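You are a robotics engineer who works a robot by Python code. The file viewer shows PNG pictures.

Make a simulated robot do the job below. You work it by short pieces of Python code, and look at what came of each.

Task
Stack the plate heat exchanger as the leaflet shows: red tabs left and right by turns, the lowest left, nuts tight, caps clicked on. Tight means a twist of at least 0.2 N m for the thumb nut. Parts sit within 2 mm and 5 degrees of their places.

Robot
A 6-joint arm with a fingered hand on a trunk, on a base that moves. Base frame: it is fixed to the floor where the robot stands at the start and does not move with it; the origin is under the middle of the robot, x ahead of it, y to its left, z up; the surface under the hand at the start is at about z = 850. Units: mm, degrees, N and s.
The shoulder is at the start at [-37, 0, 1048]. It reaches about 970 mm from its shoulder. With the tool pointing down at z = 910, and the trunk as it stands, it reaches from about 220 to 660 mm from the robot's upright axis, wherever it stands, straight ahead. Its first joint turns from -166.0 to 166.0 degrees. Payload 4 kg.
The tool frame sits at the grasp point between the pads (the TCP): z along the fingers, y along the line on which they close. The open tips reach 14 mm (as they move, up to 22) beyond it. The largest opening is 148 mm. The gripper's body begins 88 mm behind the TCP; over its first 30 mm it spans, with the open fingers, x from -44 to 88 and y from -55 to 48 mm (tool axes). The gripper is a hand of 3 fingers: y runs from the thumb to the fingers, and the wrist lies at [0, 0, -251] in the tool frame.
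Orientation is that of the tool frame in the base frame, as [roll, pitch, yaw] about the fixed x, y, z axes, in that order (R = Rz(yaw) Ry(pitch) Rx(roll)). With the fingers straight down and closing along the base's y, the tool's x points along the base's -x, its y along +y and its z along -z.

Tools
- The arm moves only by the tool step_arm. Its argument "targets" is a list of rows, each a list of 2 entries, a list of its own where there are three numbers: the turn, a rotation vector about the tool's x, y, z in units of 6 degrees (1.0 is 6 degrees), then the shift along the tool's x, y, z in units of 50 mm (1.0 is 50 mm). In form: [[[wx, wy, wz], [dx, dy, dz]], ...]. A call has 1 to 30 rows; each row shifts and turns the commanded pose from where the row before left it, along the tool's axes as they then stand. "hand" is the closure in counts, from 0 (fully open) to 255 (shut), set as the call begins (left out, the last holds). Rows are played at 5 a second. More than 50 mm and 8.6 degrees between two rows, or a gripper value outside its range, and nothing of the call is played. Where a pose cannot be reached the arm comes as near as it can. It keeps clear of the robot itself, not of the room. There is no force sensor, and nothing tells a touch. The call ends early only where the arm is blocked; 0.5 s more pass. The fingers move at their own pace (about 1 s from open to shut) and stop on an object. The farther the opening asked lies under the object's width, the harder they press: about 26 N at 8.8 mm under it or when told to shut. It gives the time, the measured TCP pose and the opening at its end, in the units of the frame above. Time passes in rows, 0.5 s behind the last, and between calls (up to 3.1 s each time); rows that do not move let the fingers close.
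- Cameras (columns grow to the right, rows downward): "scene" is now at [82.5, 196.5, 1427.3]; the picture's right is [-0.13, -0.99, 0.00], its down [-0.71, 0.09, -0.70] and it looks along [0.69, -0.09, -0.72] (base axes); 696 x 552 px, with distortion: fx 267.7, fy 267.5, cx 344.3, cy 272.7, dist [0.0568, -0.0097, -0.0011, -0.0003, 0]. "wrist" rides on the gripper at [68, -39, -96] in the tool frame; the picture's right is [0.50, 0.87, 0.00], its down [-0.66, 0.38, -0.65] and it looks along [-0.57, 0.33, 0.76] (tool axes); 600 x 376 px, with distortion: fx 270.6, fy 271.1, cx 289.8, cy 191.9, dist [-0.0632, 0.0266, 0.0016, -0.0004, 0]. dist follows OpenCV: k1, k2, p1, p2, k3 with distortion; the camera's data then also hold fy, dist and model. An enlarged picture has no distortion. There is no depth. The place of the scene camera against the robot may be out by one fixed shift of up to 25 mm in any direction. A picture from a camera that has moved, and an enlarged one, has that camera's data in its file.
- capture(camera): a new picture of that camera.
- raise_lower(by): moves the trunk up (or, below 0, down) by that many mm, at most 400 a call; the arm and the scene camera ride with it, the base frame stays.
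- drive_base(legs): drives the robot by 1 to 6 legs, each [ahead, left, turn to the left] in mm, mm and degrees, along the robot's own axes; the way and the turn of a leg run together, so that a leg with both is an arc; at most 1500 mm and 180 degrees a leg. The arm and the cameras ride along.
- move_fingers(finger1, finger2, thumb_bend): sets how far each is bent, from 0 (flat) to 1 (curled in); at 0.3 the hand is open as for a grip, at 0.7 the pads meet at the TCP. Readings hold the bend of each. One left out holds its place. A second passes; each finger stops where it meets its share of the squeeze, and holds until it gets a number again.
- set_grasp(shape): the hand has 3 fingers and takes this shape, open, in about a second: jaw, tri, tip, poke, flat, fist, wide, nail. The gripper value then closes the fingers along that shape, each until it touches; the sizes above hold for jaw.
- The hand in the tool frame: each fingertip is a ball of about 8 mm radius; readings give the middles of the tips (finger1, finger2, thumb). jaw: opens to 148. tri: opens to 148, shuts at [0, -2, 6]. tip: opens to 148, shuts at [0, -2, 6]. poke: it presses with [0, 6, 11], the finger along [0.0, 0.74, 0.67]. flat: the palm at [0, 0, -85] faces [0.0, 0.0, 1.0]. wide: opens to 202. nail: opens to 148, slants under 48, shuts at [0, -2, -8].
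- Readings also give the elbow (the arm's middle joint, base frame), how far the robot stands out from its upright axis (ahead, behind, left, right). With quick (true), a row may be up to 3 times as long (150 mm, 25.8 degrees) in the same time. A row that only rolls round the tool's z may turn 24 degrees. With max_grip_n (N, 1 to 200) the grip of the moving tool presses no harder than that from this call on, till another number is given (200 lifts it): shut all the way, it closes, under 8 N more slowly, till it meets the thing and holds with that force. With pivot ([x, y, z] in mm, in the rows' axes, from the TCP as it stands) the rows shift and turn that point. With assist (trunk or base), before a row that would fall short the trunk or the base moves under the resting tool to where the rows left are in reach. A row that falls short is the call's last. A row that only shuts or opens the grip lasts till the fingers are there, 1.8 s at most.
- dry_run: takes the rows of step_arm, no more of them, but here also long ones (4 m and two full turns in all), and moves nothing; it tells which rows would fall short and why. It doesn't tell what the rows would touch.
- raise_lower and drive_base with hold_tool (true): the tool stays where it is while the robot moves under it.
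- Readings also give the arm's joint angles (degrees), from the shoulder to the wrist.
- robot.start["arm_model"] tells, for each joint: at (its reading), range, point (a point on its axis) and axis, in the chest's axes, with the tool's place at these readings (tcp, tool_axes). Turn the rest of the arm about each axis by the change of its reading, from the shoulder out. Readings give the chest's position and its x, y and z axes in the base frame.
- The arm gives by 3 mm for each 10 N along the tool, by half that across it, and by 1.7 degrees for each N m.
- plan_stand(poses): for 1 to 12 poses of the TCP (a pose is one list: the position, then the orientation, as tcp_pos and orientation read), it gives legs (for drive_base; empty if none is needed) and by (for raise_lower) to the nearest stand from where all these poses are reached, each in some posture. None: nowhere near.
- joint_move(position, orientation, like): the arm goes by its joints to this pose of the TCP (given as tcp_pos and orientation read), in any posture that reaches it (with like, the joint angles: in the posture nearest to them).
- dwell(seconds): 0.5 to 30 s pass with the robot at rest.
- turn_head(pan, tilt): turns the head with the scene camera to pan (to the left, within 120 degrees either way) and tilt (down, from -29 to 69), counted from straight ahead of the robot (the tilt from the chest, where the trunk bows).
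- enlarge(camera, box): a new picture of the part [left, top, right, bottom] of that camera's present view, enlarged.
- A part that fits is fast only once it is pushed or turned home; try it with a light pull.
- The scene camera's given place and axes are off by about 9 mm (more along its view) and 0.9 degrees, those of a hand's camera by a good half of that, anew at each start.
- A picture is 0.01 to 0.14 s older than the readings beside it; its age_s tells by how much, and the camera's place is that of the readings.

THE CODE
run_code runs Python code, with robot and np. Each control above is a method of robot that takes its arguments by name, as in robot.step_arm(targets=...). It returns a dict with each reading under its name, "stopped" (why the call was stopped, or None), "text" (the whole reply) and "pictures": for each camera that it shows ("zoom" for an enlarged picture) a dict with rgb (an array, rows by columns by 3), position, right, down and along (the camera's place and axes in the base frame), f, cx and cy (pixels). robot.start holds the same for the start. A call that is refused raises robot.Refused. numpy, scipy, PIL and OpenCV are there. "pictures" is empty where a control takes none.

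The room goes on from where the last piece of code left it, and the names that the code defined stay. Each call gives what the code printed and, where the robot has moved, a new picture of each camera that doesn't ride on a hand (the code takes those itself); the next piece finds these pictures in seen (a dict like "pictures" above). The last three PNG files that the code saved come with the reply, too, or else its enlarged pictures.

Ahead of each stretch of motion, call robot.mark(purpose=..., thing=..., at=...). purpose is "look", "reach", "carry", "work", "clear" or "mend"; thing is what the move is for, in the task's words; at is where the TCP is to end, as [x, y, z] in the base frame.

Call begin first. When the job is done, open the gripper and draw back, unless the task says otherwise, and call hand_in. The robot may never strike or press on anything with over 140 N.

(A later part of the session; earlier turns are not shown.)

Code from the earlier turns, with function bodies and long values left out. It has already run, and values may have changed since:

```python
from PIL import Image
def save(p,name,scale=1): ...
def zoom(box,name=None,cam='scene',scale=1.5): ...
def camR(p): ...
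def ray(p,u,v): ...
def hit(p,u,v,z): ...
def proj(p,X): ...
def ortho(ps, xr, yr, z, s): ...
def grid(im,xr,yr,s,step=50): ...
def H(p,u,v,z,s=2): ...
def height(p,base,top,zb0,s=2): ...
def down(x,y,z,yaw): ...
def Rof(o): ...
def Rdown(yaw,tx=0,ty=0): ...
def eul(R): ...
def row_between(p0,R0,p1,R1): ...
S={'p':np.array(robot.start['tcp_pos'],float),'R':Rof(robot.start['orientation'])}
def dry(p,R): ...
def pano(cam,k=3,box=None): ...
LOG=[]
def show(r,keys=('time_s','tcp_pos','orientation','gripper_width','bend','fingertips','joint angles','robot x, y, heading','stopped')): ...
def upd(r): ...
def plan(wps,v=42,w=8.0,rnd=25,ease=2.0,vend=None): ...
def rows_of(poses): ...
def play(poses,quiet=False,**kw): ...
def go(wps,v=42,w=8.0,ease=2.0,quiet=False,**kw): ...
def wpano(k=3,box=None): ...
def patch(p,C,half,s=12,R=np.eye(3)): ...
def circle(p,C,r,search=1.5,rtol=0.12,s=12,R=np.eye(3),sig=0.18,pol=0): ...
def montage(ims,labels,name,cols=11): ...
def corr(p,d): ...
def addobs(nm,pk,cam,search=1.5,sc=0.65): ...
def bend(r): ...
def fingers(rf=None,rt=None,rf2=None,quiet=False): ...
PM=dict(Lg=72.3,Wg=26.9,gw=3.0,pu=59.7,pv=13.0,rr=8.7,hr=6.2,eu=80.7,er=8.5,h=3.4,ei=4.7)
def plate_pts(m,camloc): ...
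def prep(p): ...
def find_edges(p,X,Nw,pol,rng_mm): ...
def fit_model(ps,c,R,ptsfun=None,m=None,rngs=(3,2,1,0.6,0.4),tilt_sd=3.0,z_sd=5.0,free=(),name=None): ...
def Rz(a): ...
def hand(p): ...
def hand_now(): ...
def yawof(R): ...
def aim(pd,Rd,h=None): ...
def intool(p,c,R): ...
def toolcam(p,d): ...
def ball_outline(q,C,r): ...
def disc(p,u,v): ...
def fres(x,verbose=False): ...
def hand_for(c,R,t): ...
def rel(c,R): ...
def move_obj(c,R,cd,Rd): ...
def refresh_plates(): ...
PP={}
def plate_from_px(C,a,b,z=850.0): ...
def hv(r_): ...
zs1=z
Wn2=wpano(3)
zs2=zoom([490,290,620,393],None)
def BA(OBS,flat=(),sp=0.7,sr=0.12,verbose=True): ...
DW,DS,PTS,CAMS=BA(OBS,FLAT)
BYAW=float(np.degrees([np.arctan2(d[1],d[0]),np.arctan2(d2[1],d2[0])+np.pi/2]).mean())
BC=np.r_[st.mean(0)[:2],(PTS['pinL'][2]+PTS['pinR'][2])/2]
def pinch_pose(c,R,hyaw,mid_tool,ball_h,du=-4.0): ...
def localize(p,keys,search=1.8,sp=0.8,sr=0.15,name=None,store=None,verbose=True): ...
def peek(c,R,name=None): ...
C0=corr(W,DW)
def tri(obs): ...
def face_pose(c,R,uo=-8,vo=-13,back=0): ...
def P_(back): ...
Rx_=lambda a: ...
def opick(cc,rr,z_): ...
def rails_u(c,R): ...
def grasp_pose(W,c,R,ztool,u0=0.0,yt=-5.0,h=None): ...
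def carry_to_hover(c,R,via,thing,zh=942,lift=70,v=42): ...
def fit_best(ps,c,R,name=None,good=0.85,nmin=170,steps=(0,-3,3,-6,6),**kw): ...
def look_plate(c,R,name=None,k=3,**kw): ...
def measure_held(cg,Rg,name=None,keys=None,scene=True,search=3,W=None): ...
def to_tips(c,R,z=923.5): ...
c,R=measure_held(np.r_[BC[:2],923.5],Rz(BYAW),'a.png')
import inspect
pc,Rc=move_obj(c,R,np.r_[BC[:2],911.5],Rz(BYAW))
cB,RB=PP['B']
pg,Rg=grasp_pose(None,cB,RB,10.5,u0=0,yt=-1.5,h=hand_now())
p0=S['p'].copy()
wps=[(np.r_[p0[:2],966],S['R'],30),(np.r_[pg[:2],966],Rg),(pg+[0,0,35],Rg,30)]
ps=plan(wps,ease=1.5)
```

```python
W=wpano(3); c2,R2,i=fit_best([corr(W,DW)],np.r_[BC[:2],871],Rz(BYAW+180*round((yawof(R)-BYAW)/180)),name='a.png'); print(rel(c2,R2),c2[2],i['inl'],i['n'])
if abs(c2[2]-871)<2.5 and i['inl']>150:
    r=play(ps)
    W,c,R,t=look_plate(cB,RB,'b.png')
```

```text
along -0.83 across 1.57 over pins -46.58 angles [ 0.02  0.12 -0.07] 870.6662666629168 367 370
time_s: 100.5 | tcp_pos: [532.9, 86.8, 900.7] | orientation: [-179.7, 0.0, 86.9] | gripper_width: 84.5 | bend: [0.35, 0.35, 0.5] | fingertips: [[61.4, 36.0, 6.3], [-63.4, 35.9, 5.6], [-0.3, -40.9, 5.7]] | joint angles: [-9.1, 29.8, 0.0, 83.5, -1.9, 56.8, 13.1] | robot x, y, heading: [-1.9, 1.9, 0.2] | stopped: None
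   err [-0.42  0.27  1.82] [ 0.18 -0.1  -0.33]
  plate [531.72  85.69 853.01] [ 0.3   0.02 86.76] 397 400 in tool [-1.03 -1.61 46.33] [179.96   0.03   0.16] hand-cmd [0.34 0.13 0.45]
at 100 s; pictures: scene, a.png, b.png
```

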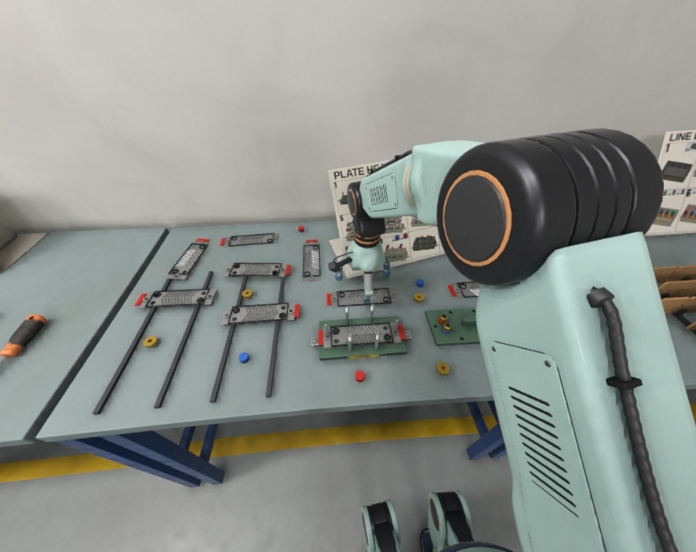

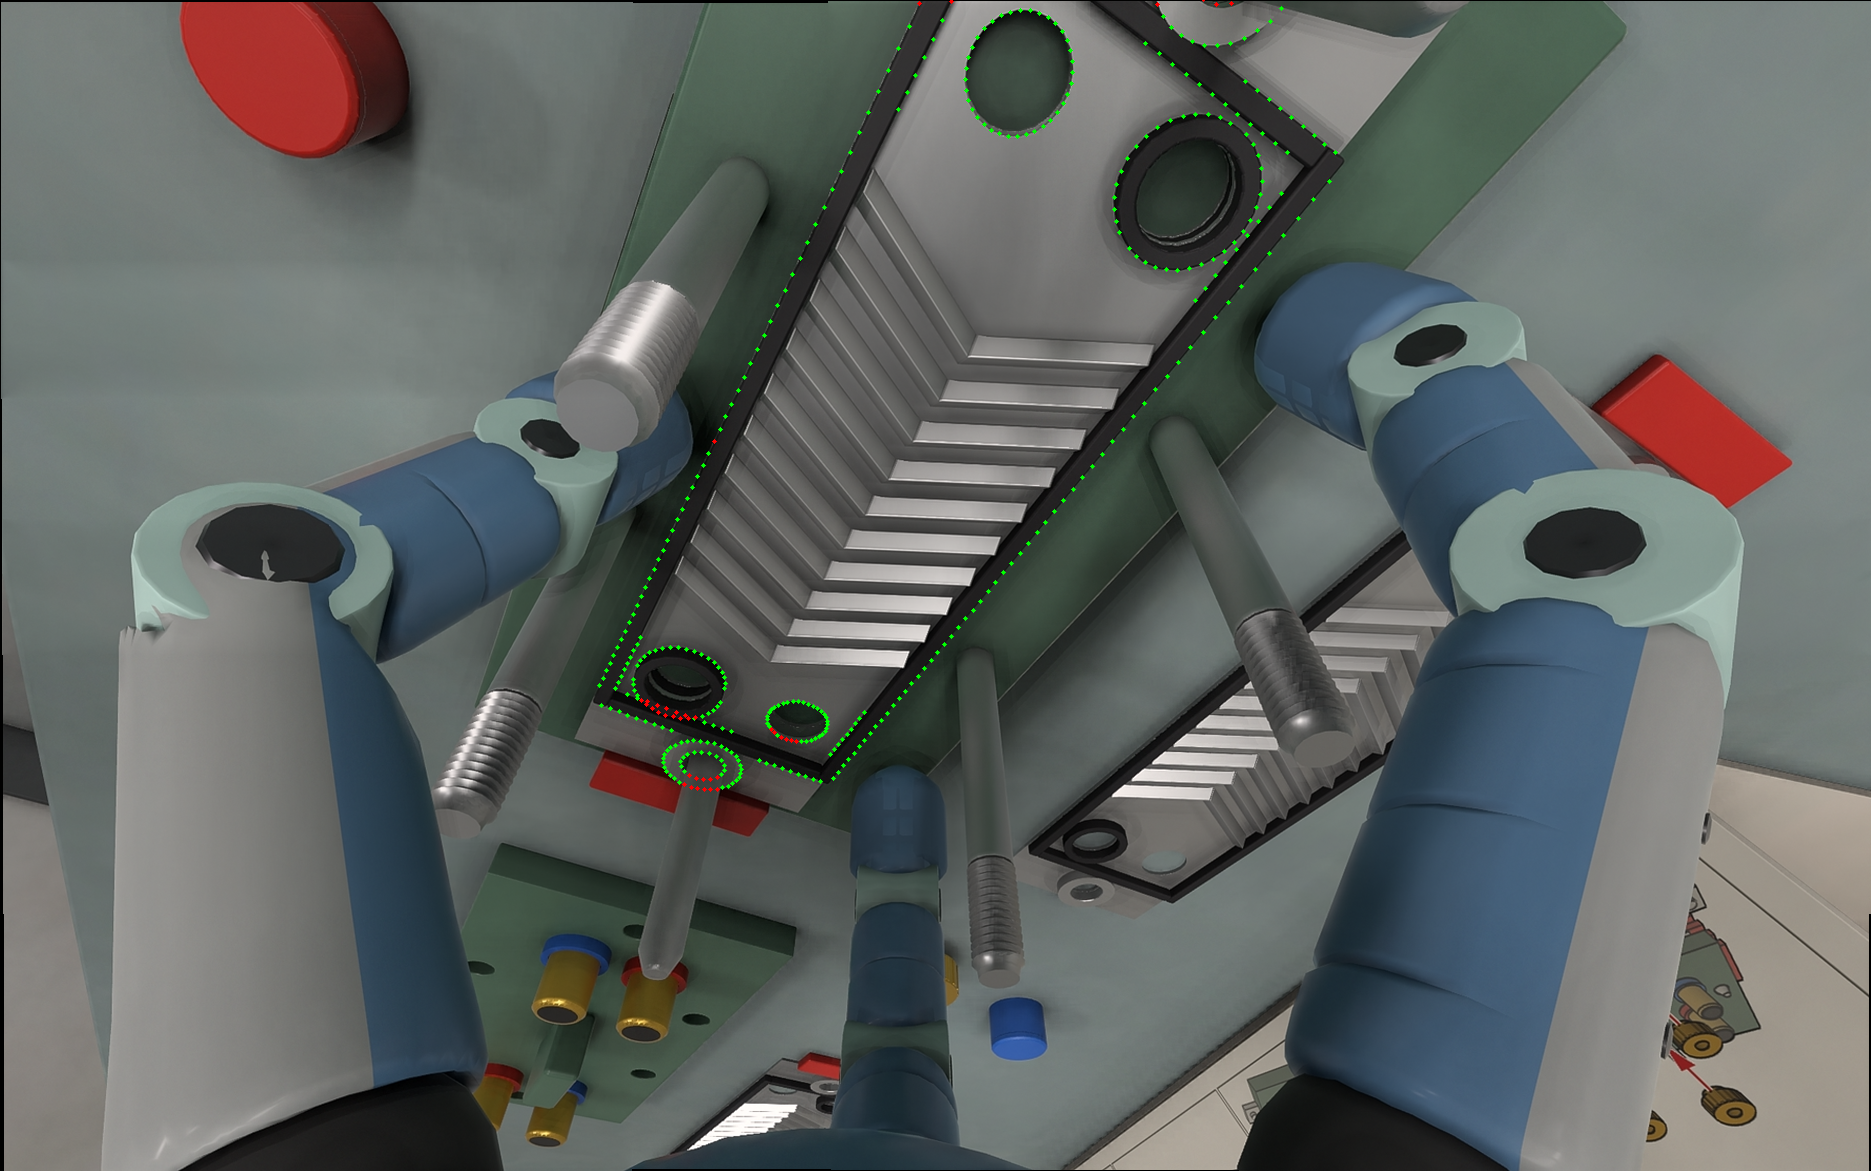

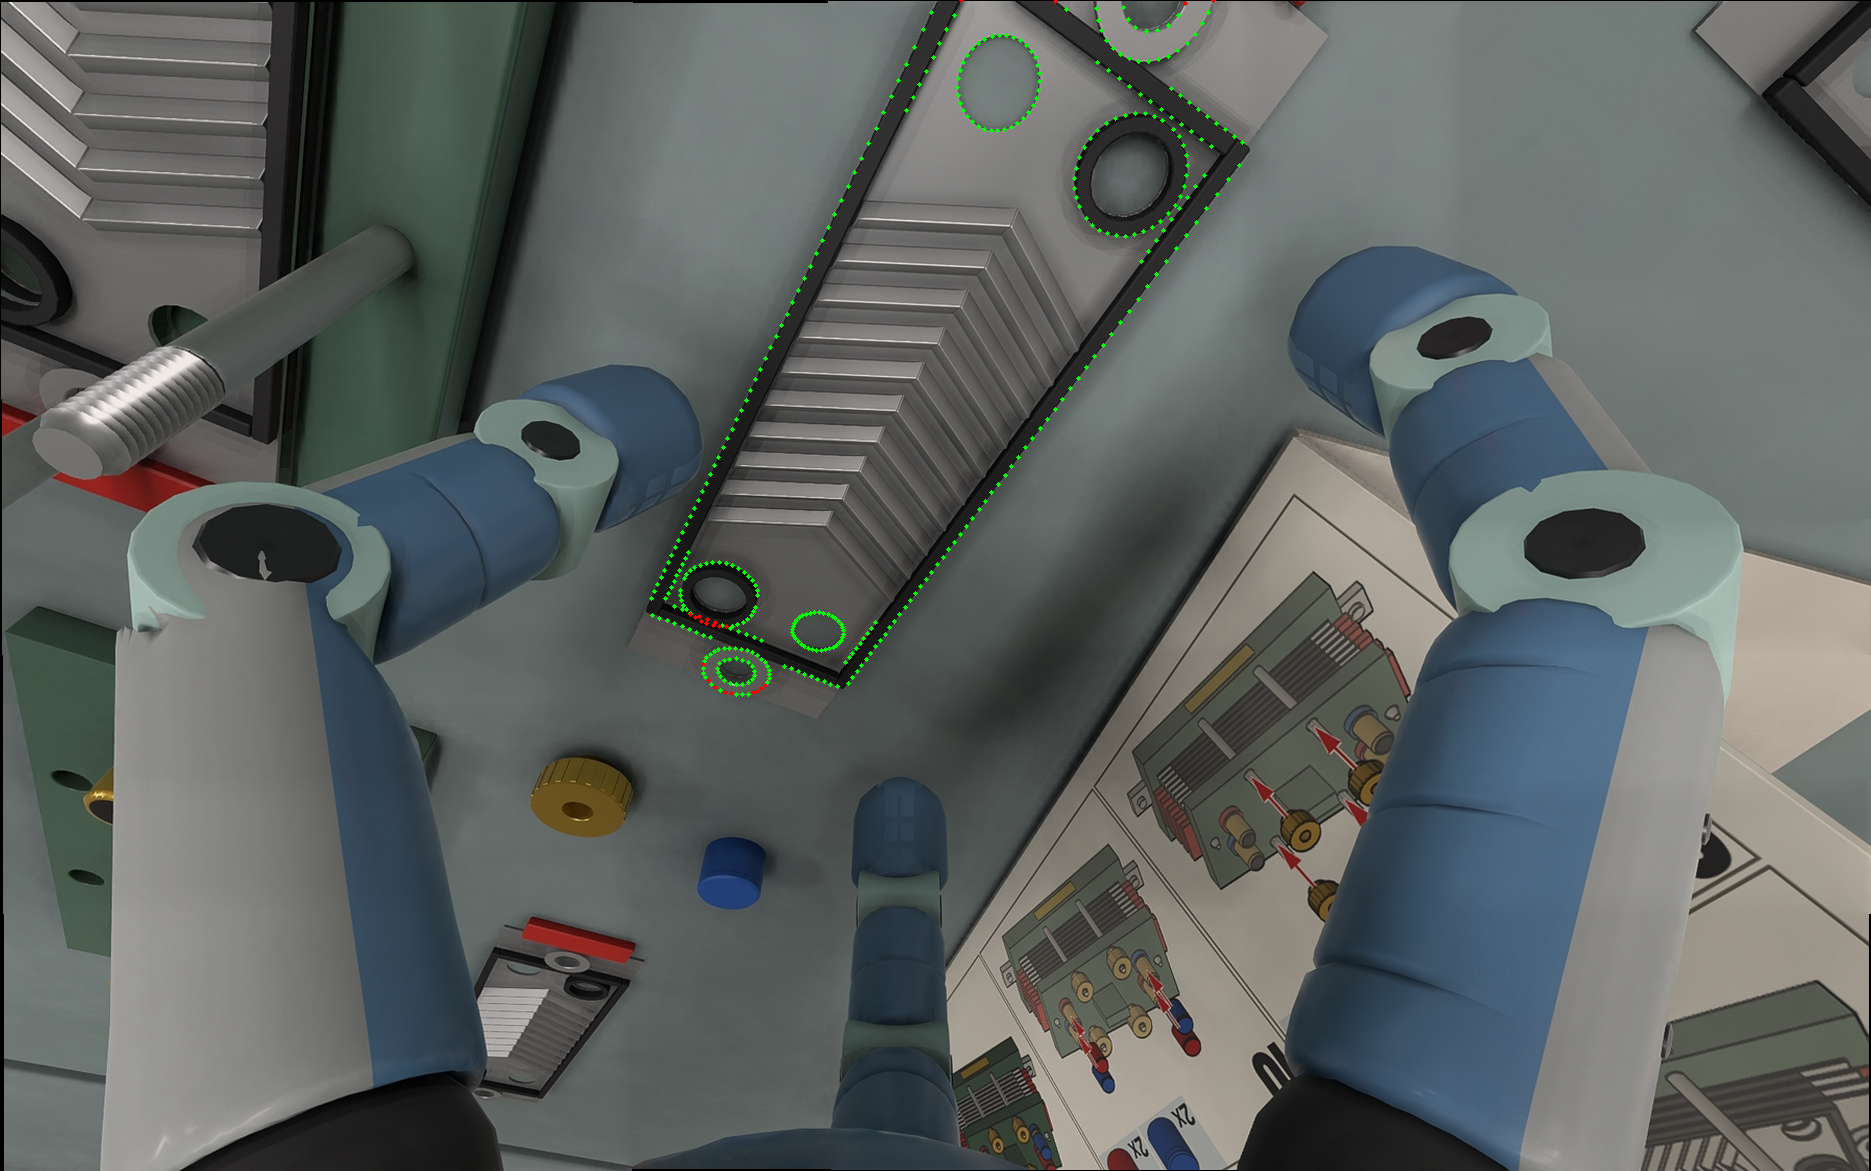

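```python
pg,Rg=grasp_pose(W,c,R,8.5,u0=0,yt=-1.0); p0=S['p'].copy(); print(pg-p0)
r=go([(pg+[0,0,8],Rg,20),(pg,Rg,5)],ease=1.2,max_grip_n=20)
W,c,R,t=look_plate(c,R)
fingers(50,24)
W,c,R,t=look_plate(c,R,'a.png')
```

```text
[ -1.23  -0.5  -37.82]
time_s: 102.0 | tcp_pos: [534.1, 86.6, 863.1] | orientation: [-180.0, 0.0, 86.4] | gripper_width: 82.2 | bend: [0.35, 0.35, 0.51] | fingertips: [[63.0, 35.9, 6.4], [-63.4, 35.9, 5.6], [0.1, -38.9, 3.4]] | joint angles: [-9.0, 32.4, 0.0, 85.5, -2.1, 51.9, 13.8] | robot x, y, heading: [-1.9, 1.9, 0.2] | stopped: None
   err [2.02 0.57 2.04] [ 0.22 -0.15  0.  ]
  plate [531.29  85.76 852.6 ] [ 0.03 -0.   86.64] 407 413 in tool [-1.04 -0.63 10.61] [-179.93   -0.01   -0.31] hand-cmd [-0.1   0.73  2.15]
time_s: 102.9 | tcp_pos: [531.7, 86.6, 866.0] | orientation: [-180.0, 0.0, 86.4] | gripper_width: 67.2 | bend: [0.37, 0.36, 0.64] | fingertips: [[61.4, 33.0, 6.0], [-62.0, 33.7, 6.3], [0.4, -20.8, 6.5]] | joint angles: [-9.0, 32.1, 0.0, 85.5, -2.1, 52.2, 13.8] | robot x, y, heading: [-2.0, 1.9, 0.2] | stopped: None
   radii [69.71 70.57 20.8 ]
  plate [535.21  85.58 855.07] [ 0.22  0.12 86.36] 388 394 in tool [-1.19  4.19 13.29] [-179.82   -0.05    0.03] hand-cmd [-0.97  1.02  7.3 ]
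at 103 s; pictures: scene, a.png
```

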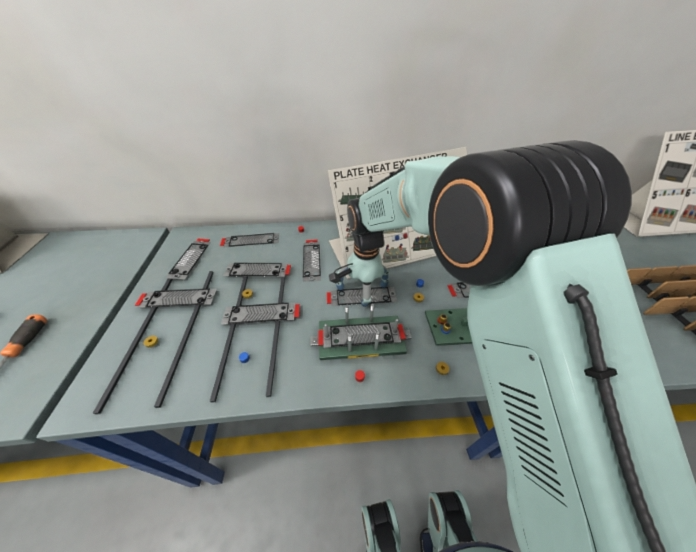

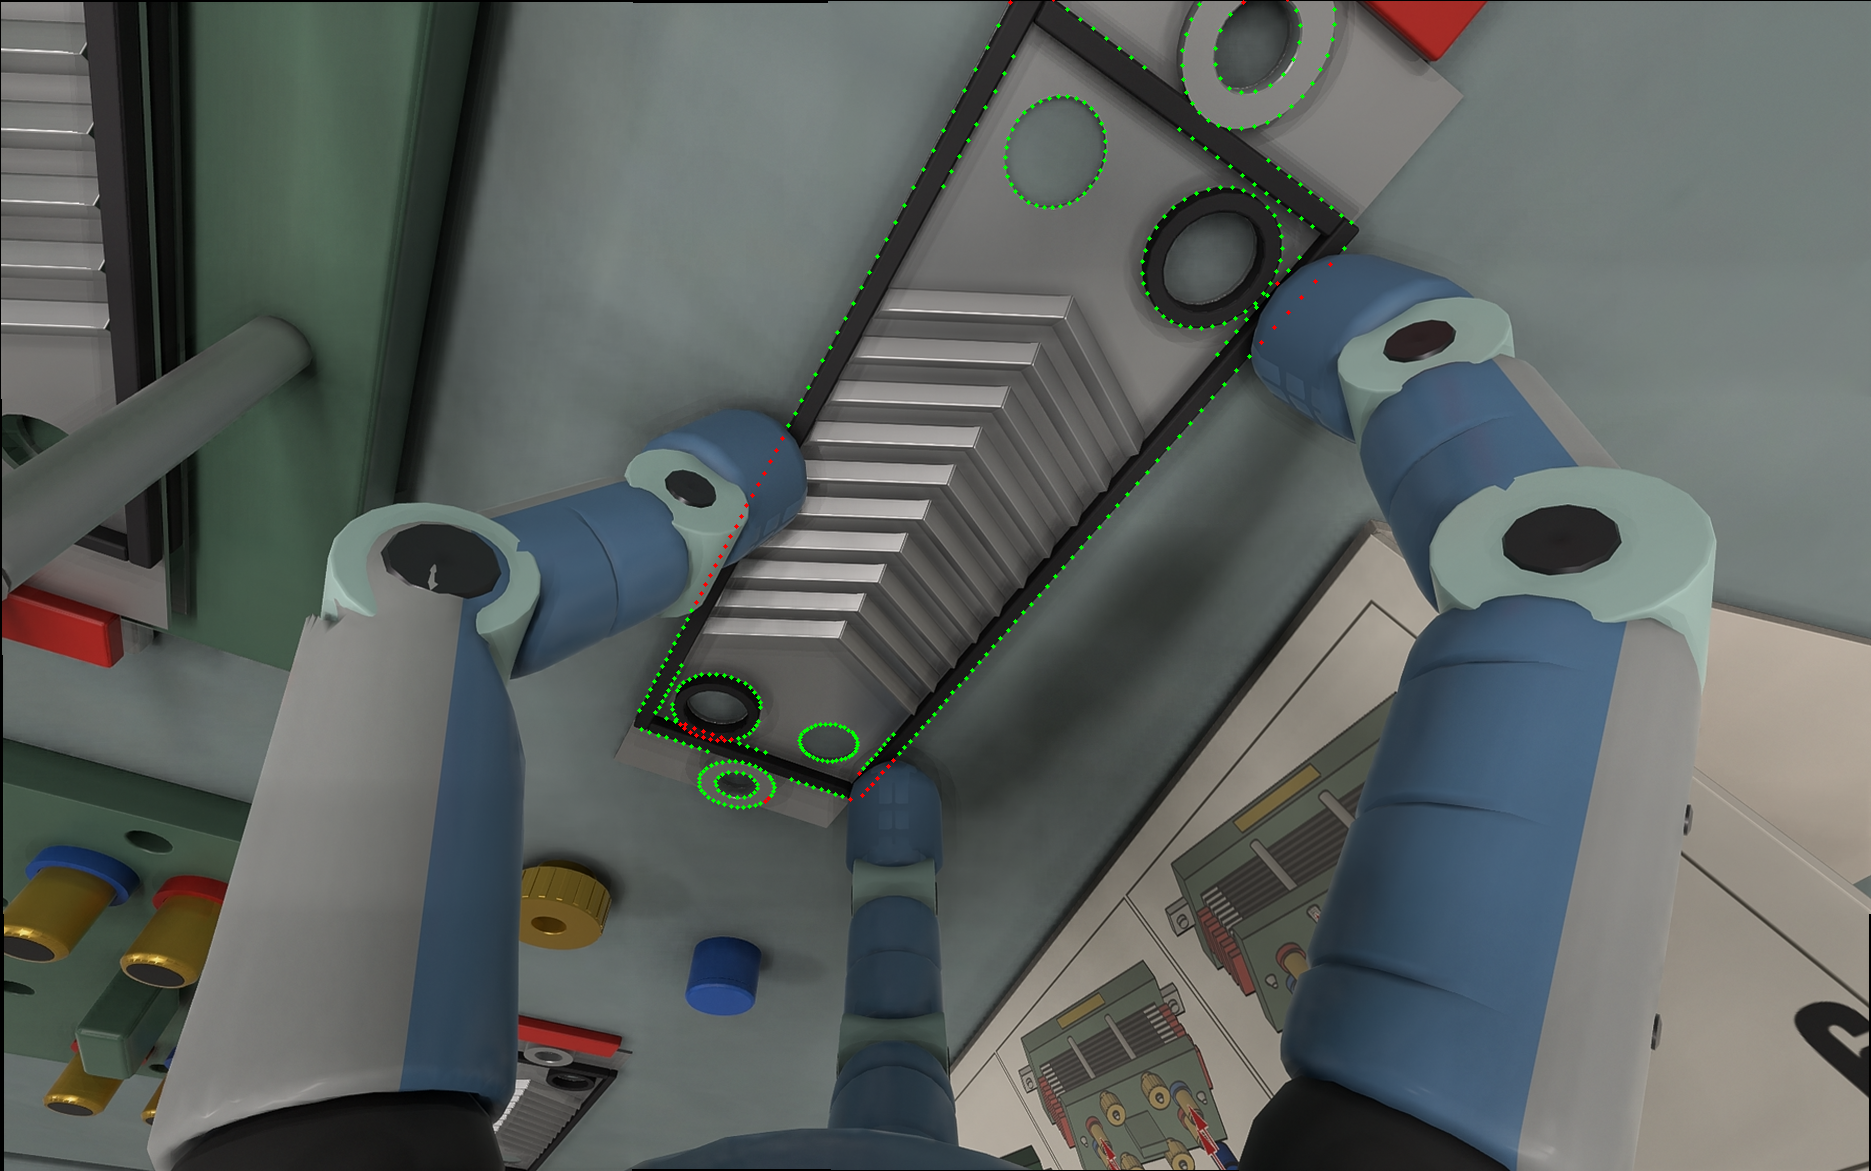

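```python
robot.mark(purpose='carry',thing='third plate',at=[410,115,890])
p0=S['p'].copy()
r=go([(p0+[0,0,16],S['R'],6)],ease=1.0)
W,c,R,t=look_plate(c+[0,0,8],R,'a.png',tilt_sd=8); print(np.linalg.norm(S['tips'][:,:2],axis=1))
```

```text
time_s: 104.2 | tcp_pos: [532.8, 86.5, 878.4] | orientation: [179.7, 0.0, 86.4] | gripper_width: 69.6 | bend: [0.36, 0.36, 0.61] | fingertips: [[61.9, 32.7, 6.1], [-63.8, 32.8, 5.8], [-0.1, -25.3, 6.8]] | joint angles: [-9.0, 31.1, 0.0, 85.2, -2.1, 53.4, 13.8] | robot x, y, heading: [-1.9, 1.9, 0.2] | stopped: None
   err [0.72 0.47 1.34] [-0.08 -0.15  0.  ]
  plate [540.23  85.79 853.36] [ 0.17  0.03 86.9 ] 410 414 in tool [-1.06  7.38 24.7 ] [-179.65   -0.02   -0.54] hand-cmd [0.77 1.29 0.98]
[70.01 71.74 25.3 ]
at 104 s; pictures: scene, a.png
```

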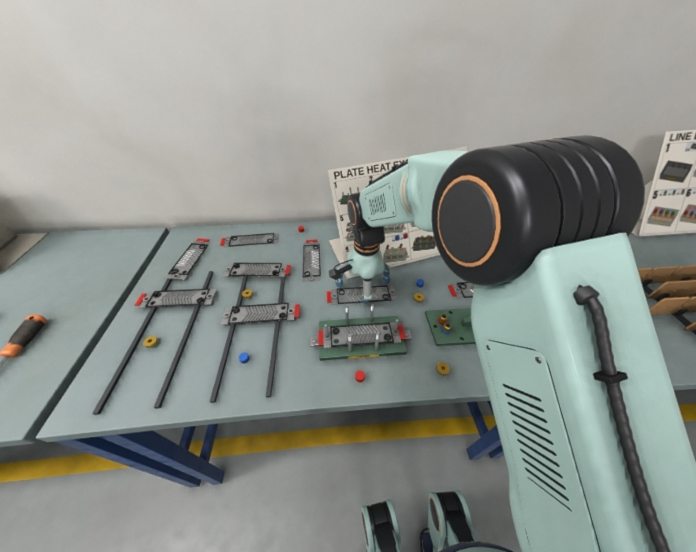

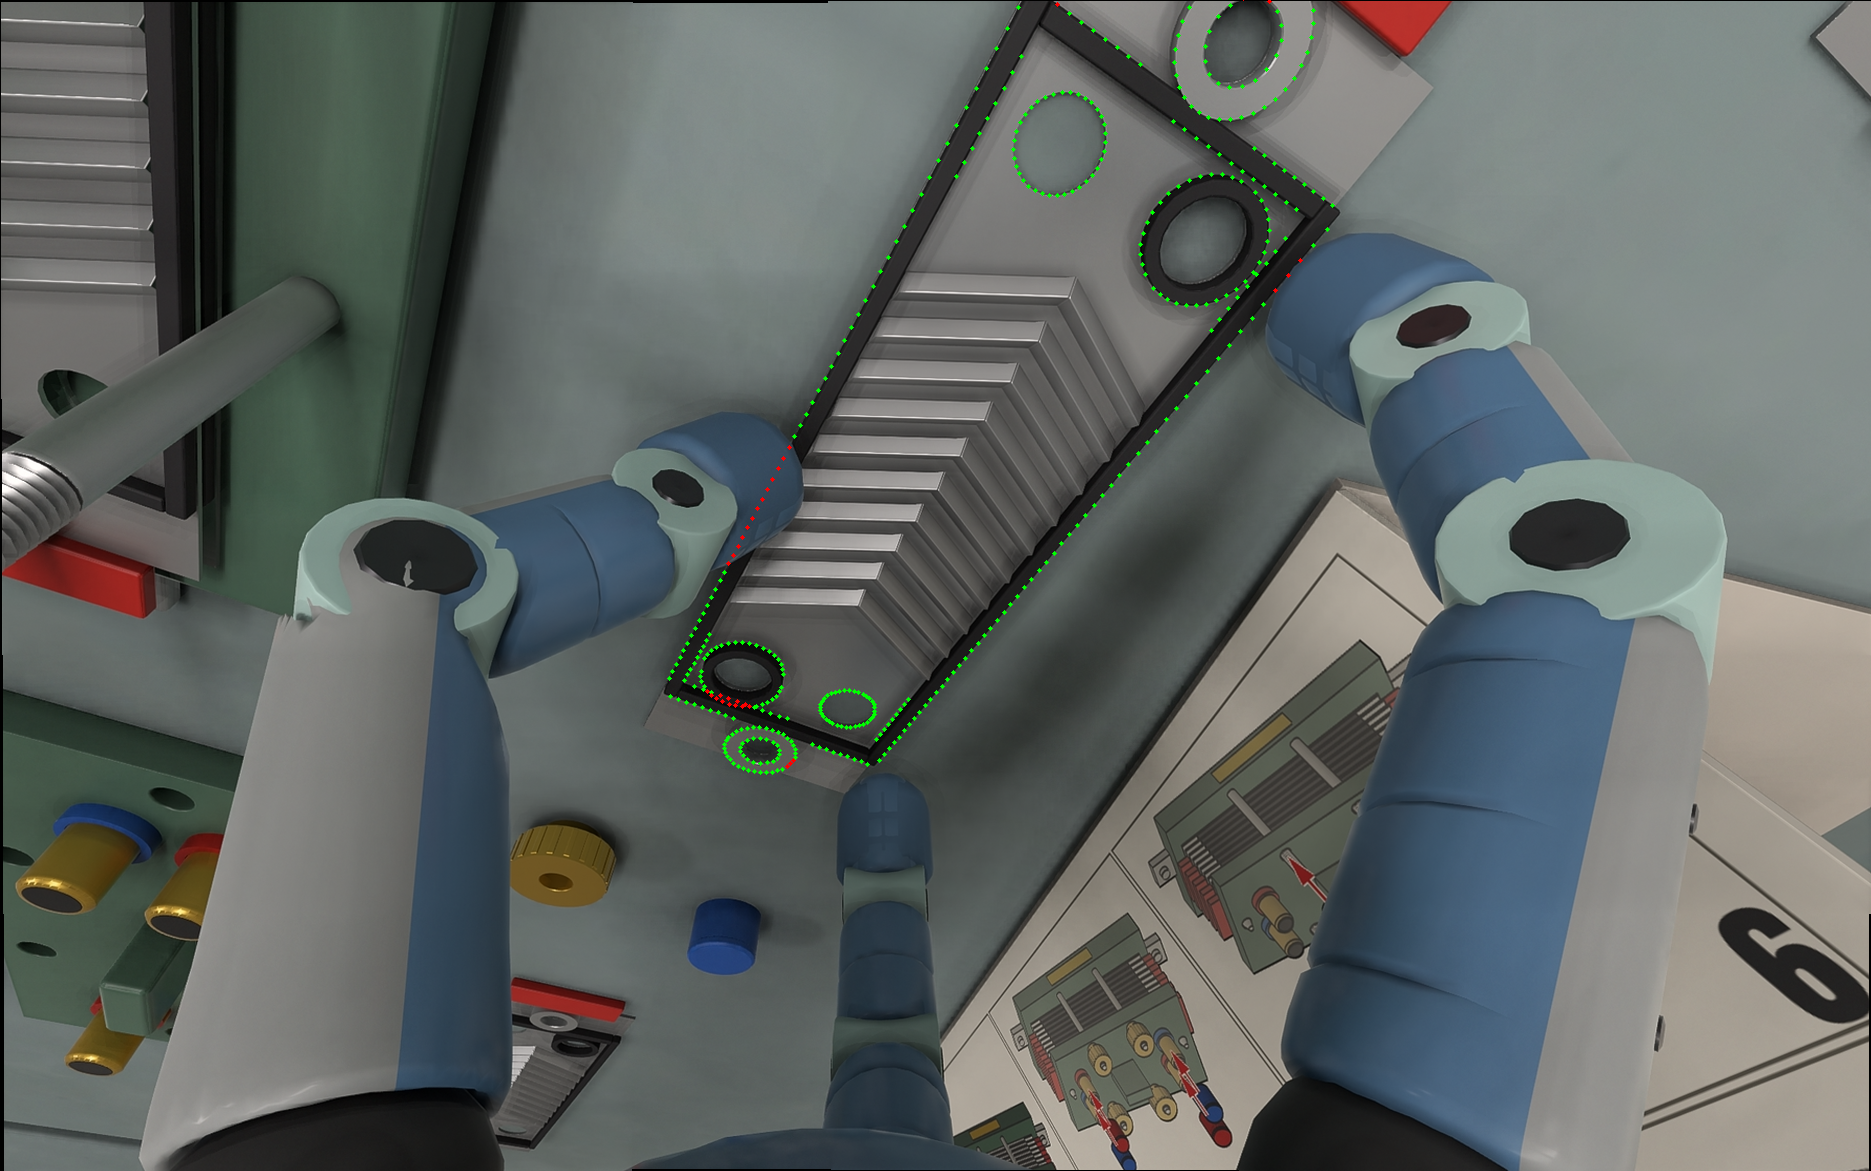

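```python
np.set_printoptions(linewidth=220)
for i,l in enumerate(LOG):
    T=np.array(l['fingertips']); print(i,l['time_s'],l['tcp_pos'],l['orientation'],'cmdz %.1f'%l['cp'][2],l.get('shape'),l['gripper_width'],np.round(np.linalg.norm(T[:,:2],axis=1),1),T[:,2],np.round(T[:2,:2].ravel(),1),l['stopped'])
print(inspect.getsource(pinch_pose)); print(PM); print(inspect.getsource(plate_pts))
```

```text
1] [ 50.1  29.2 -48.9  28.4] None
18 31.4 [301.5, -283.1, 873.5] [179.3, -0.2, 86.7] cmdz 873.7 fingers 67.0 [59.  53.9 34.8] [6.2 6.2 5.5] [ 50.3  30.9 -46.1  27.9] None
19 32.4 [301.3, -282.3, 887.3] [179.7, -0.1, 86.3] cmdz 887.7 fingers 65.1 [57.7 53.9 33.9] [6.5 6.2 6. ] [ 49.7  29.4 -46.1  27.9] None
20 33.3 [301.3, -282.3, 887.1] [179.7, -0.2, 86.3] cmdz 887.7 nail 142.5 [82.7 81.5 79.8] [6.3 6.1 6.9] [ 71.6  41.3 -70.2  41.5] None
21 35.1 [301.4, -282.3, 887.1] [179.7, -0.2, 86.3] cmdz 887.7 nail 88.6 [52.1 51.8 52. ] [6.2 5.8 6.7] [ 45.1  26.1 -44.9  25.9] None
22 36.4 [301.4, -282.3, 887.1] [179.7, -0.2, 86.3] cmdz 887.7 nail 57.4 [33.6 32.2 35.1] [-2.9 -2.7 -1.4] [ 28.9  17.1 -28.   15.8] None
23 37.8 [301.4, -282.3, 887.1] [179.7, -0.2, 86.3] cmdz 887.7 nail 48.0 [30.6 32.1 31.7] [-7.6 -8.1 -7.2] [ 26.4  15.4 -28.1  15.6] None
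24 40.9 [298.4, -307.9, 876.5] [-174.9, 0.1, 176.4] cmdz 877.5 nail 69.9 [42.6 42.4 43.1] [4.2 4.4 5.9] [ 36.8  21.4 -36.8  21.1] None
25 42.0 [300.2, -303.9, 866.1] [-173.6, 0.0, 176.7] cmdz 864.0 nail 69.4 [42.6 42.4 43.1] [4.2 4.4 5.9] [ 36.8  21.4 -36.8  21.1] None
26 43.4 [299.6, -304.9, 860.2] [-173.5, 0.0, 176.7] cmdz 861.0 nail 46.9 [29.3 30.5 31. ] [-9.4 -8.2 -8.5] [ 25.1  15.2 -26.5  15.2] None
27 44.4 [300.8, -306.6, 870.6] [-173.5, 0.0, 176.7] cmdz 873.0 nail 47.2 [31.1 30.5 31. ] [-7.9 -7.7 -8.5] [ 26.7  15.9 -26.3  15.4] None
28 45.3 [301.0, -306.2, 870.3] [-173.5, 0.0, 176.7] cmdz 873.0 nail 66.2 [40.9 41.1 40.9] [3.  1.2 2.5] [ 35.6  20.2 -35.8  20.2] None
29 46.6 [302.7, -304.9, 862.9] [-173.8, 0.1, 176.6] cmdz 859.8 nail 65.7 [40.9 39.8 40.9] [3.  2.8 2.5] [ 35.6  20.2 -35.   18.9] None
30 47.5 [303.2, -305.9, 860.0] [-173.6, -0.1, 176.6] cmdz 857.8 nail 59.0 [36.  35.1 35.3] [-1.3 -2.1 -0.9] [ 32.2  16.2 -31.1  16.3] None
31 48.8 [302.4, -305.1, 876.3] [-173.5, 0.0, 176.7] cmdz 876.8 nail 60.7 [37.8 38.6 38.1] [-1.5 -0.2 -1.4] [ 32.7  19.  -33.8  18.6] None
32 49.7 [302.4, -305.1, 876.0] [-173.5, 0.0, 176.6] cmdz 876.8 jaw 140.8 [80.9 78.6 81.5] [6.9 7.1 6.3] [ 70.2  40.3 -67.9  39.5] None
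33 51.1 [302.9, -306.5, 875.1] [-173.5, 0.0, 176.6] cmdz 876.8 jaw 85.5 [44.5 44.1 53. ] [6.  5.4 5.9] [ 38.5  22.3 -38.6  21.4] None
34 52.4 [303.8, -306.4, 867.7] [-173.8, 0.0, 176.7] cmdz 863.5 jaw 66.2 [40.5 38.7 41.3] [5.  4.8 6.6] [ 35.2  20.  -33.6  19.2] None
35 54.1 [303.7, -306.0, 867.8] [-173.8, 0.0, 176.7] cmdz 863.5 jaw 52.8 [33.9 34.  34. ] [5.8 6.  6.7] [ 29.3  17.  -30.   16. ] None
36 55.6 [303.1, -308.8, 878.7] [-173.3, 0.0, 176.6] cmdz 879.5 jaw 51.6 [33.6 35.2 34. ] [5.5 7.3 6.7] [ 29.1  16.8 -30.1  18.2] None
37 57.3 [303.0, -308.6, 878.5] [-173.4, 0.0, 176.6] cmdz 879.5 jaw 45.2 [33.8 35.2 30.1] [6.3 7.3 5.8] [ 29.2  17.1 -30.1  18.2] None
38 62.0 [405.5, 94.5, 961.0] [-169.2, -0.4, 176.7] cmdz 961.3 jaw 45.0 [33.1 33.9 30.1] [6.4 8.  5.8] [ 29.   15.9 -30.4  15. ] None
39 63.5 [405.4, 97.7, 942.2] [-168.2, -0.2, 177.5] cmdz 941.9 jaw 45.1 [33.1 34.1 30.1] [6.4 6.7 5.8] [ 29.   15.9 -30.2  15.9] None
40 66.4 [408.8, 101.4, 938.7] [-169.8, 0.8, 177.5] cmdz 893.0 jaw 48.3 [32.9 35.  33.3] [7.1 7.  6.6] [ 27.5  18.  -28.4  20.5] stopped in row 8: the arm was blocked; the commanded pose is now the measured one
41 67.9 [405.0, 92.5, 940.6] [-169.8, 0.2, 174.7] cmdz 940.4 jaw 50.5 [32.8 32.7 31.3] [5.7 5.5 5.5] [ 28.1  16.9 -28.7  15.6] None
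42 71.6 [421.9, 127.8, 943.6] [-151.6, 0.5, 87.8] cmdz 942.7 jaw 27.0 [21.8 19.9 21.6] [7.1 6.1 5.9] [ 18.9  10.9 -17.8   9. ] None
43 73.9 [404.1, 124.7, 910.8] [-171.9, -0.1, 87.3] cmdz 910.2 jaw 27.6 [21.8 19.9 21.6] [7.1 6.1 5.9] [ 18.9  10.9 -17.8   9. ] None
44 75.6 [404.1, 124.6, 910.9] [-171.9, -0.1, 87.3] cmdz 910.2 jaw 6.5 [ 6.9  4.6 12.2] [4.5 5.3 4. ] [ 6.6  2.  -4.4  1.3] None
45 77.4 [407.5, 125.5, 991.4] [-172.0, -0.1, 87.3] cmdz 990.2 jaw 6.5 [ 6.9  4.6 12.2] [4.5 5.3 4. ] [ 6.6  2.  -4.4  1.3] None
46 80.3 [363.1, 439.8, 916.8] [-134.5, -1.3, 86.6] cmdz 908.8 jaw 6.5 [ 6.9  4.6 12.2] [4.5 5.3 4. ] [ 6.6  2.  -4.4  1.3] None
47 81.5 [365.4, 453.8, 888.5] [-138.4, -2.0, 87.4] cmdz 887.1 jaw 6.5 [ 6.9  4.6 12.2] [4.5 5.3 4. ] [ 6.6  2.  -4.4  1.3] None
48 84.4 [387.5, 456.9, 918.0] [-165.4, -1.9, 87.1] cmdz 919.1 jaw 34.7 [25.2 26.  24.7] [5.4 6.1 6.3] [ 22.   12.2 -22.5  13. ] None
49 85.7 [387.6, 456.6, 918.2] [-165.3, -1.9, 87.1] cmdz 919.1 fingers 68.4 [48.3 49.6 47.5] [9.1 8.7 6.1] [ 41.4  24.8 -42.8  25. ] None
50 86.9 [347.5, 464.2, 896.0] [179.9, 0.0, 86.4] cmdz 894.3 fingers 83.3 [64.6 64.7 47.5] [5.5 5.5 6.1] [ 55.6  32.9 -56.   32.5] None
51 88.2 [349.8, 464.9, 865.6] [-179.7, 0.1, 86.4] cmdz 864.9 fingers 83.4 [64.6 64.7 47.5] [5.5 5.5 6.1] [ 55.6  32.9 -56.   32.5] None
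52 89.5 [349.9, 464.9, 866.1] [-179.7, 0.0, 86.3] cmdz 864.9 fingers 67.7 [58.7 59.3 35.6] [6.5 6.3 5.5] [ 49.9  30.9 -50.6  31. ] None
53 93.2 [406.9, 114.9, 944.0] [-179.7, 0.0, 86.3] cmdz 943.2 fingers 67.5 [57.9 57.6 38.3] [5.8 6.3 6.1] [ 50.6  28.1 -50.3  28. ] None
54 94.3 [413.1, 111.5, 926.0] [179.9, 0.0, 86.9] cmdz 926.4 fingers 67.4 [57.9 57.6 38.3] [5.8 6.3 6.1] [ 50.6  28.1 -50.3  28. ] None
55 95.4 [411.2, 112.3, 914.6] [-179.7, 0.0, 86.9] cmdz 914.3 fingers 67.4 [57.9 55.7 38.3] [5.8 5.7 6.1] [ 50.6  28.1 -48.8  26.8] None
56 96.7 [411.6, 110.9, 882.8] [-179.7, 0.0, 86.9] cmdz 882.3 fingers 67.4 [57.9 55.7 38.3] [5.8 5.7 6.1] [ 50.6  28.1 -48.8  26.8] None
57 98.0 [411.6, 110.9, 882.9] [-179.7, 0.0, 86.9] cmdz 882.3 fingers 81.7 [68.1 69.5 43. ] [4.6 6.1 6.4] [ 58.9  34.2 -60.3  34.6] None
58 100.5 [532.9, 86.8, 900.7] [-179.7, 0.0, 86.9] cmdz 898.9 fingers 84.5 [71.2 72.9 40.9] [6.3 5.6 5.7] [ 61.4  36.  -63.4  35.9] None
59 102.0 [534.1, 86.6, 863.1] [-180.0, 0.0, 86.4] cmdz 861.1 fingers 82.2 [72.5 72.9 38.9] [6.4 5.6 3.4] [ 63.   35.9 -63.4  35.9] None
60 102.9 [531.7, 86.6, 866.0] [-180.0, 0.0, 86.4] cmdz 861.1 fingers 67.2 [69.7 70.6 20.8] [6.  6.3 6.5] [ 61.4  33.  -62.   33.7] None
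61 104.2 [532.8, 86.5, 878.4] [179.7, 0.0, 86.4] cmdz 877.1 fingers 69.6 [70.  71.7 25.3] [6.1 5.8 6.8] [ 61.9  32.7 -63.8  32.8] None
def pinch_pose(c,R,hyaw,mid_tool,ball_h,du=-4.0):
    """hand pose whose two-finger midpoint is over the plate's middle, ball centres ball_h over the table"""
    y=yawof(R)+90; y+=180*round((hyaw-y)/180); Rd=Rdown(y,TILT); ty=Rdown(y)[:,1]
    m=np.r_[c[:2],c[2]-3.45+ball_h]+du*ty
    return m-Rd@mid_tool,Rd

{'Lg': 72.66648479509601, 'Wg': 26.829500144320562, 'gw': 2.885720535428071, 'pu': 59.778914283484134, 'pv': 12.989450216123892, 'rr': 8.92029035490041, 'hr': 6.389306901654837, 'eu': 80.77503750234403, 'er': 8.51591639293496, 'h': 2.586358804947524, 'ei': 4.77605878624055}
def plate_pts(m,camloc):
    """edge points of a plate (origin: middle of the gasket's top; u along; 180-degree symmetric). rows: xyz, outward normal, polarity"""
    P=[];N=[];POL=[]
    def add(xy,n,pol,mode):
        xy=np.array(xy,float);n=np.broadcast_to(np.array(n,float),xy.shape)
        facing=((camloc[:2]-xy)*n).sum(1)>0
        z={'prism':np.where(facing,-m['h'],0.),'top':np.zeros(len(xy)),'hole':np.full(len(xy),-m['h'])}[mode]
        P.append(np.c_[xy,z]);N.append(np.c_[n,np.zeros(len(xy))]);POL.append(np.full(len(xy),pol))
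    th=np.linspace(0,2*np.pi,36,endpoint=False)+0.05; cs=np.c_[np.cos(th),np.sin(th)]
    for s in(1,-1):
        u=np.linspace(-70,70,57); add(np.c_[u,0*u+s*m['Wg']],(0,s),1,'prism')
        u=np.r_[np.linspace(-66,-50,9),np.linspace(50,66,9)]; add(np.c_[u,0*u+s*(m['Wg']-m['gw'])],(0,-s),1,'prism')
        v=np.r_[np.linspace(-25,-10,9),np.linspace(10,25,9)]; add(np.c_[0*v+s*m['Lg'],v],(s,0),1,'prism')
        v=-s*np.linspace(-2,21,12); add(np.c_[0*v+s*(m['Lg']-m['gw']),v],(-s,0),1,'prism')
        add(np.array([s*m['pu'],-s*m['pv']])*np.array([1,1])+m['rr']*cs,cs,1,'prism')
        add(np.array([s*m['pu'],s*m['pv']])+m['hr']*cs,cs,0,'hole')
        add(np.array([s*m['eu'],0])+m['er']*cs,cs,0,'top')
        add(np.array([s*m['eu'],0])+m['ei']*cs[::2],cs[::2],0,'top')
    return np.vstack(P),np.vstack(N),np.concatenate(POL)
at 104 s; pictures: none, as the robot has not moved
```

```python
import os
def walk(n,o,d=0):
    if isinstance(o,dict):
        if 'rgb' in o:
            print(n,o['rgb'].shape,o.get('cam'),np.round(o['tcp'][0],1) if 'tcp' in o else np.round(o['position'],1)); return
        if d<2:
            for k,v in list(o.items())[:60]: walk(f'{n}[{k!r}]',v,d+1)
    elif isinstance(o,(list,tuple)) and d<2 and len(o)<40:
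        for k,v in enumerate(o): walk(f'{n}[{k}]',v,d+1)
for n,o in list(globals().items()):
    if not n.startswith('__'): walk(n,o)
print(sorted(os.listdir('.')), os.getcwd())
for i,l in enumerate(LOG[:19]):
    T=np.array(l['fingertips']); print(i,l['time_s'],l['tcp_pos'],l['orientation'],'cmdz %.1f'%l['cp'][2],l.get('shape'),l['gripper_width'],np.round(np.linalg.norm(T[:,:2],axis=1),1),T[:,2],l['stopped'])
```

```text
seen['scene'] (552, 696, 3) None [  82.4  196.5 1427.3]
z (549, 696, 3) None [  82.6  196.7 1427.2]
tiles[0] (549, 696, 3) None [  82.5  196.5 1427.3]
tiles[1] (549, 696, 3) None [  82.5  196.5 1427.3]
tiles[2] (549, 696, 3) None [  82.5  196.5 1427.3]
tiles[3] (549, 696, 3) None [  82.5  196.5 1427.3]
tiles[4] (549, 696, 3) None [  82.5  196.5 1427.3]
tiles[5] (549, 696, 3) None [  82.5  196.5 1427.3]
tiles[6] (549, 696, 3) None [  82.5  196.5 1427.3]
tiles[7] (549, 696, 3) None [  82.5  196.5 1427.3]
tiles[8] (549, 696, 3) None [  82.5  196.5 1427.3]
tiles[9] (549, 696, 3) None [  82.5  196.5 1427.3]
tiles[10] (549, 696, 3) None [  82.5  196.5 1427.3]
tiles[11] (549, 696, 3) None [  82.5  196.5 1427.3]
tiles[12] (549, 696, 3) None [  82.5  196.5 1427.3]
tiles[13] (549, 696, 3) None [  82.5  196.5 1427.3]
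tiles[14] (549, 696, 3) None [  82.5  196.5 1427.3]
tiles[15] (549, 696, 3) None [  82.5  196.5 1427.3]
tiles[16] (549, 696, 3) None [  82.5  196.5 1427.3]
tiles[17] (549, 696, 3) None [  82.5  196.5 1427.3]
tiles0[0] (549, 696, 3) None [  82.5  196.5 1427.3]
tiles0[1] (549, 696, 3) None [  82.5  196.5 1427.3]
tiles0[2] (549, 696, 3) None [  82.5  196.5 1427.3]
tiles0[3] (549, 696, 3) None [  82.5  196.5 1427.3]
tiles0[4] (549, 696, 3) None [  82.5  196.5 1427.3]
tiles0[5] (549, 696, 3) None [  82.5  196.5 1427.3]
tiles0[6] (549, 696, 3) None [  82.5  196.5 1427.3]
tiles0[7] (549, 696, 3) None [  82.5  196.5 1427.3]
tiles0[8] (549, 696, 3) None [  82.5  196.5 1427.3]
tiles0[9] (549, 696, 3) None [  82.5  196.5 1427.3]
tiles0[10] (549, 696, 3) None [  82.5  196.5 1427.3]
tiles0[11] (549, 696, 3) None [  82.5  196.5 1427.3]
tiles0[12] (549, 696, 3) None [  82.5  196.5 1427.3]
tiles0[13] (549, 696, 3) None [  82.5  196.5 1427.3]
tiles0[14] (549, 696, 3) None [  82.5  196.5 1427.3]
tiles0[15] (549, 696, 3) None [  82.5  196.5 1427.3]
tiles0[16] (549, 696, 3) None [  82.5  196.5 1427.3]
tiles0[17] (549, 696, 3) None [  82.5  196.5 1427.3]
zb (549, 696, 3) None [  82.5  196.5 1427.3]
S['CS'] (547, 700, 3) scene [  71.5  194.2 1426.4]
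S['W'] (1171, 1871, 3) wrist [413.1 111.5 926. ]
S['C'] (1171, 1871, 3) wrist [413.1 111.5 926. ]
W0 (1561, 2494, 3) wrist [ 374.3 -128.7 1125.5]
S0 (1247, 2977, 3) scene [  82.5  196.5 1427.3]
W1 (1561, 2494, 3) wrist [ 357.4  171.1 1039.1]
p (1171, 1871, 3) wrist [331.8 454.8 863.7]
C (1171, 1871, 3) wrist [363.1 439.8 916.8]
VIEWS['W0'] (1561, 2494, 3) wrist [ 374.3 -128.7 1125.5]
VIEWS['W1'] (1561, 2494, 3) wrist [ 357.4  171.1 1039.1]
VIEWS['S0'] (1247, 2977, 3) scene [  82.5  196.5 1427.3]
VIEWS['W2'] (1561, 2494, 3) wrist [325.2 455.7 933.2]
VIEWS['W5'] (1561, 2494, 3) wrist [411.1 116.7 948.7]
VIEWS['S5'] (713, 1306, 3) scene [  82.5  196.5 1427.3]
CAMS['S0'] (1247, 2977, 3) scene [  71.5  194.  1426.1]
CAMS['S5'] (713, 1306, 3) scene [  71.4  194.1 1426.2]
CAMS['W0'] (1561, 2494, 3) wrist [ 374.3 -128.7 1125.5]
CAMS['W1'] (1561, 2494, 3) wrist [ 357.4  171.1 1039.1]
CAMS['W2'] (1561, 2494, 3) wrist [325.2 455.7 933.2]
CAMS['W5'] (1561, 2494, 3) wrist [411.1 116.7 948.7]
SC (1247, 2977, 3) scene [  68.1  190.5 1423.4]
W2 (1561, 2494, 3) wrist [325.2 455.7 933.2]
W2b (1171, 1871, 3) wrist [326.4 456.9 931.9]
W3 (1171, 1871, 3) wrist [331.8 454.8 863.7]
DD[0][1] (1561, 2494, 3) wrist [ 374.3 -128.7 1125.5]
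DD[1][1] (1561, 2494, 3) wrist [ 357.4  171.1 1039.1]
DD[2][1] (1171, 1871, 3) wrist [326.4 456.9 931.9]
obs[0][0] (1561, 2494, 3) wrist [ 374.3 -128.7 1125.5]
obs[1][0] (1561, 2494, 3) wrist [ 357.4  171.1 1039.1]
obs[2][0] (1171, 1871, 3) wrist [326.4 456.9 931.9]
W3b (1171, 1871, 3) wrist [331.8 454.8 863.7]
W4 (1171, 1871, 3) wrist [331.8 455.1 865.5]
W5 (1561, 2494, 3) wrist [411.1 116.7 948.7]
C5 (1561, 2494, 3) wrist [411.1 116.7 948.7]
S5 (713, 1306, 3) scene [  82.5  196.5 1427.3]
CS5 (713, 1306, 3) scene [  72.9  190.2 1421.7]
CAMS1['S0'] (1247, 2977, 3) scene [  72.8  194.7 1421.6]
CAMS1['S5'] (713, 1306, 3) scene [  72.7  194.8 1421.7]
CAMS1['W0'] (1561, 2494, 3) wrist [ 374.3 -128.7 1125.5]
CAMS1['W1'] (1561, 2494, 3) wrist [ 357.4  171.1 1039.1]
CAMS1['W2'] (1561, 2494, 3) wrist [325.2 455.7 933.2]
CAMS1['W5'] (1561, 2494, 3) wrist [411.1 116.7 948.7]
W (1171, 1871, 3) wrist [532.8  86.5 878.4]
Sp (547, 694, 3) scene [  82.2  196.2 1427.3]
CS (547, 711, 3) scene [  71.3  194.1 1426.7]
Wn1 (1171, 1871, 3) wrist [ 301.4 -282.3  887.1]
zs1 (549, 696, 3) None [  82.5  196.5 1427.3]
Wn2 (1171, 1871, 3) wrist [ 301.4 -282.3  887.1]
zs2 (549, 696, 3) None [  82.5  196.5 1427.3]
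Wa (1171, 1871, 3) wrist [ 303.8 -306.4  867.7]
C0 (1171, 1871, 3) wrist [408.8 101.4 938.7]
CSz (549, 696, 3) None [  71.5  194.3 1426.1]
['.link', '.mark', '.new', '.shown', 'a.png', 'b.png', 'c.png', 'leaf.png', 'left.png', 'now.json', 'pics', 'printed.txt', 'right.png'] /workdir/runs/start0
0 2.5 [357.4, 171.1, 1039.1] [179.8, 0.2, 125.0] cmdz 1040.0 jaw 129.0 [72.5 73.9 73.6] [6.2 6.1 5.7] None
1 4.9 [325.2, 455.7, 933.2] [-179.9, 0.0, 89.6] cmdz 935.0 jaw 129.0 [72.5 73.9 73.6] [6.2 6.1 5.7] None
2 6.2 [326.4, 456.9, 931.9] [-179.9, -0.1, 89.6] cmdz 935.0 fingers 86.0 [69.6 69.2 46.4] [6. 6. 6.] None
3 7.9 [331.8, 454.8, 863.7] [179.8, 0.1, 89.2] cmdz 864.7 fingers 85.0 [69.6 69.2 45. ] [6. 6. 5.] None
4 8.9 [331.8, 455.1, 865.5] [179.6, 0.0, 89.2] cmdz 864.7 fingers 68.6 [60.1 60.8 34.9] [7.2 6.8 6.1] None
5 12.4 [411.1, 116.7, 948.7] [179.6, -0.1, 86.9] cmdz 947.9 fingers 68.5 [59.9 59.5 34.9] [7.1 7.8 6.1] None
6 13.7 [407.5, 113.9, 926.4] [-179.4, -0.1, 86.6] cmdz 926.3 fingers 68.5 [59.9 59.5 34.9] [7.1 7.8 6.1] None
7 15.5 [407.6, 113.3, 882.4] [-178.9, -0.1, 86.5] cmdz 882.5 fingers 68.4 [59.9 59.5 34.9] [7.1 7.8 6.1] None
8 16.7 [408.6, 113.7, 883.9] [-178.9, -0.1, 86.5] cmdz 882.5 fingers 88.0 [71.9 72.6 46.7] [6.  6.3 6.1] None
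9 20.0 [296.1, -210.1, 912.7] [-179.8, -0.1, 86.5] cmdz 915.0 fingers 87.3 [73.8 72.6 44.1] [5.4 6.3 4.9] None
10 21.7 [294.4, -211.9, 863.7] [179.8, 0.4, 86.6] cmdz 860.8 fingers 87.3 [73.8 74.6 42.6] [5.4 6.3 5.4] None
11 24.0 [302.7, -283.5, 863.3] [-179.9, -0.3, 86.6] cmdz 864.5 fingers 85.0 [70.9 72.9 44.2] [6.8 6.6 4.9] None
12 25.3 [302.3, -282.3, 866.3] [-180.0, 0.1, 86.7] cmdz 864.5 fingers 79.0 [66.7 63.9 40.3] [7.5 8.  6.9] None
13 26.0 [301.2, -282.1, 864.5] [-179.9, -0.2, 86.9] cmdz 865.3 fingers 77.1 [70.3 69.3 33.5] [6.  6.6 4.9] None
14 27.0 [302.0, -282.1, 866.2] [-179.9, -0.2, 86.9] cmdz 865.3 fingers 57.0 [52.4 54.8 27.9] [5.2 4.9 3.6] None
15 27.9 [303.5, -282.1, 864.6] [-179.9, -0.3, 86.8] cmdz 865.3 fingers 79.1 [65.7 68.6 41.4] [6.2 4.9 5. ] None
16 28.8 [302.7, -281.9, 863.9] [179.1, 0.0, 86.8] cmdz 862.7 fingers 74.9 [66.7 66.6 35.6] [7.  6.  4.1] None
17 30.1 [302.7, -283.4, 866.0] [179.0, 0.3, 86.7] cmdz 862.7 fingers 67.8 [58.  56.5 35.6] [6.  6.5 4.1] None
18 31.4 [301.5, -283.1, 873.5] [179.3, -0.2, 86.7] cmdz 873.7 fingers 67.0 [59.  53.9 34.8] [6.2 6.2 5.5] None
at 104 s; pictures: none, as the robot has not moved
```

```python
save(Wn2,'a.png',0.8); save(C0,'b.png',0.8)
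Image.fromarray(np.hstack([zs1['rgb'],zs2['rgb']])).resize((2088,823),Image.LANCZOS).save('c.png')
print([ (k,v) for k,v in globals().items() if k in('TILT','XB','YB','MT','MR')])
print(robot.start.keys())
```

```text
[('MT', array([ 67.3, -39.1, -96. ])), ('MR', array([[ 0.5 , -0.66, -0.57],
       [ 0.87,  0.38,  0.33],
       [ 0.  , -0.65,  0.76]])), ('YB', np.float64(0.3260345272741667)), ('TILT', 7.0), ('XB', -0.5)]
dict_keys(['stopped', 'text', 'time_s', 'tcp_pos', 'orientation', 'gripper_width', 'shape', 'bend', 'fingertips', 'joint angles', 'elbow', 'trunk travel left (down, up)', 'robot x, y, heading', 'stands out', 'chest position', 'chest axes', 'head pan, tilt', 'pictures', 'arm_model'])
at 104 s; pictures: a.png, b.png
```

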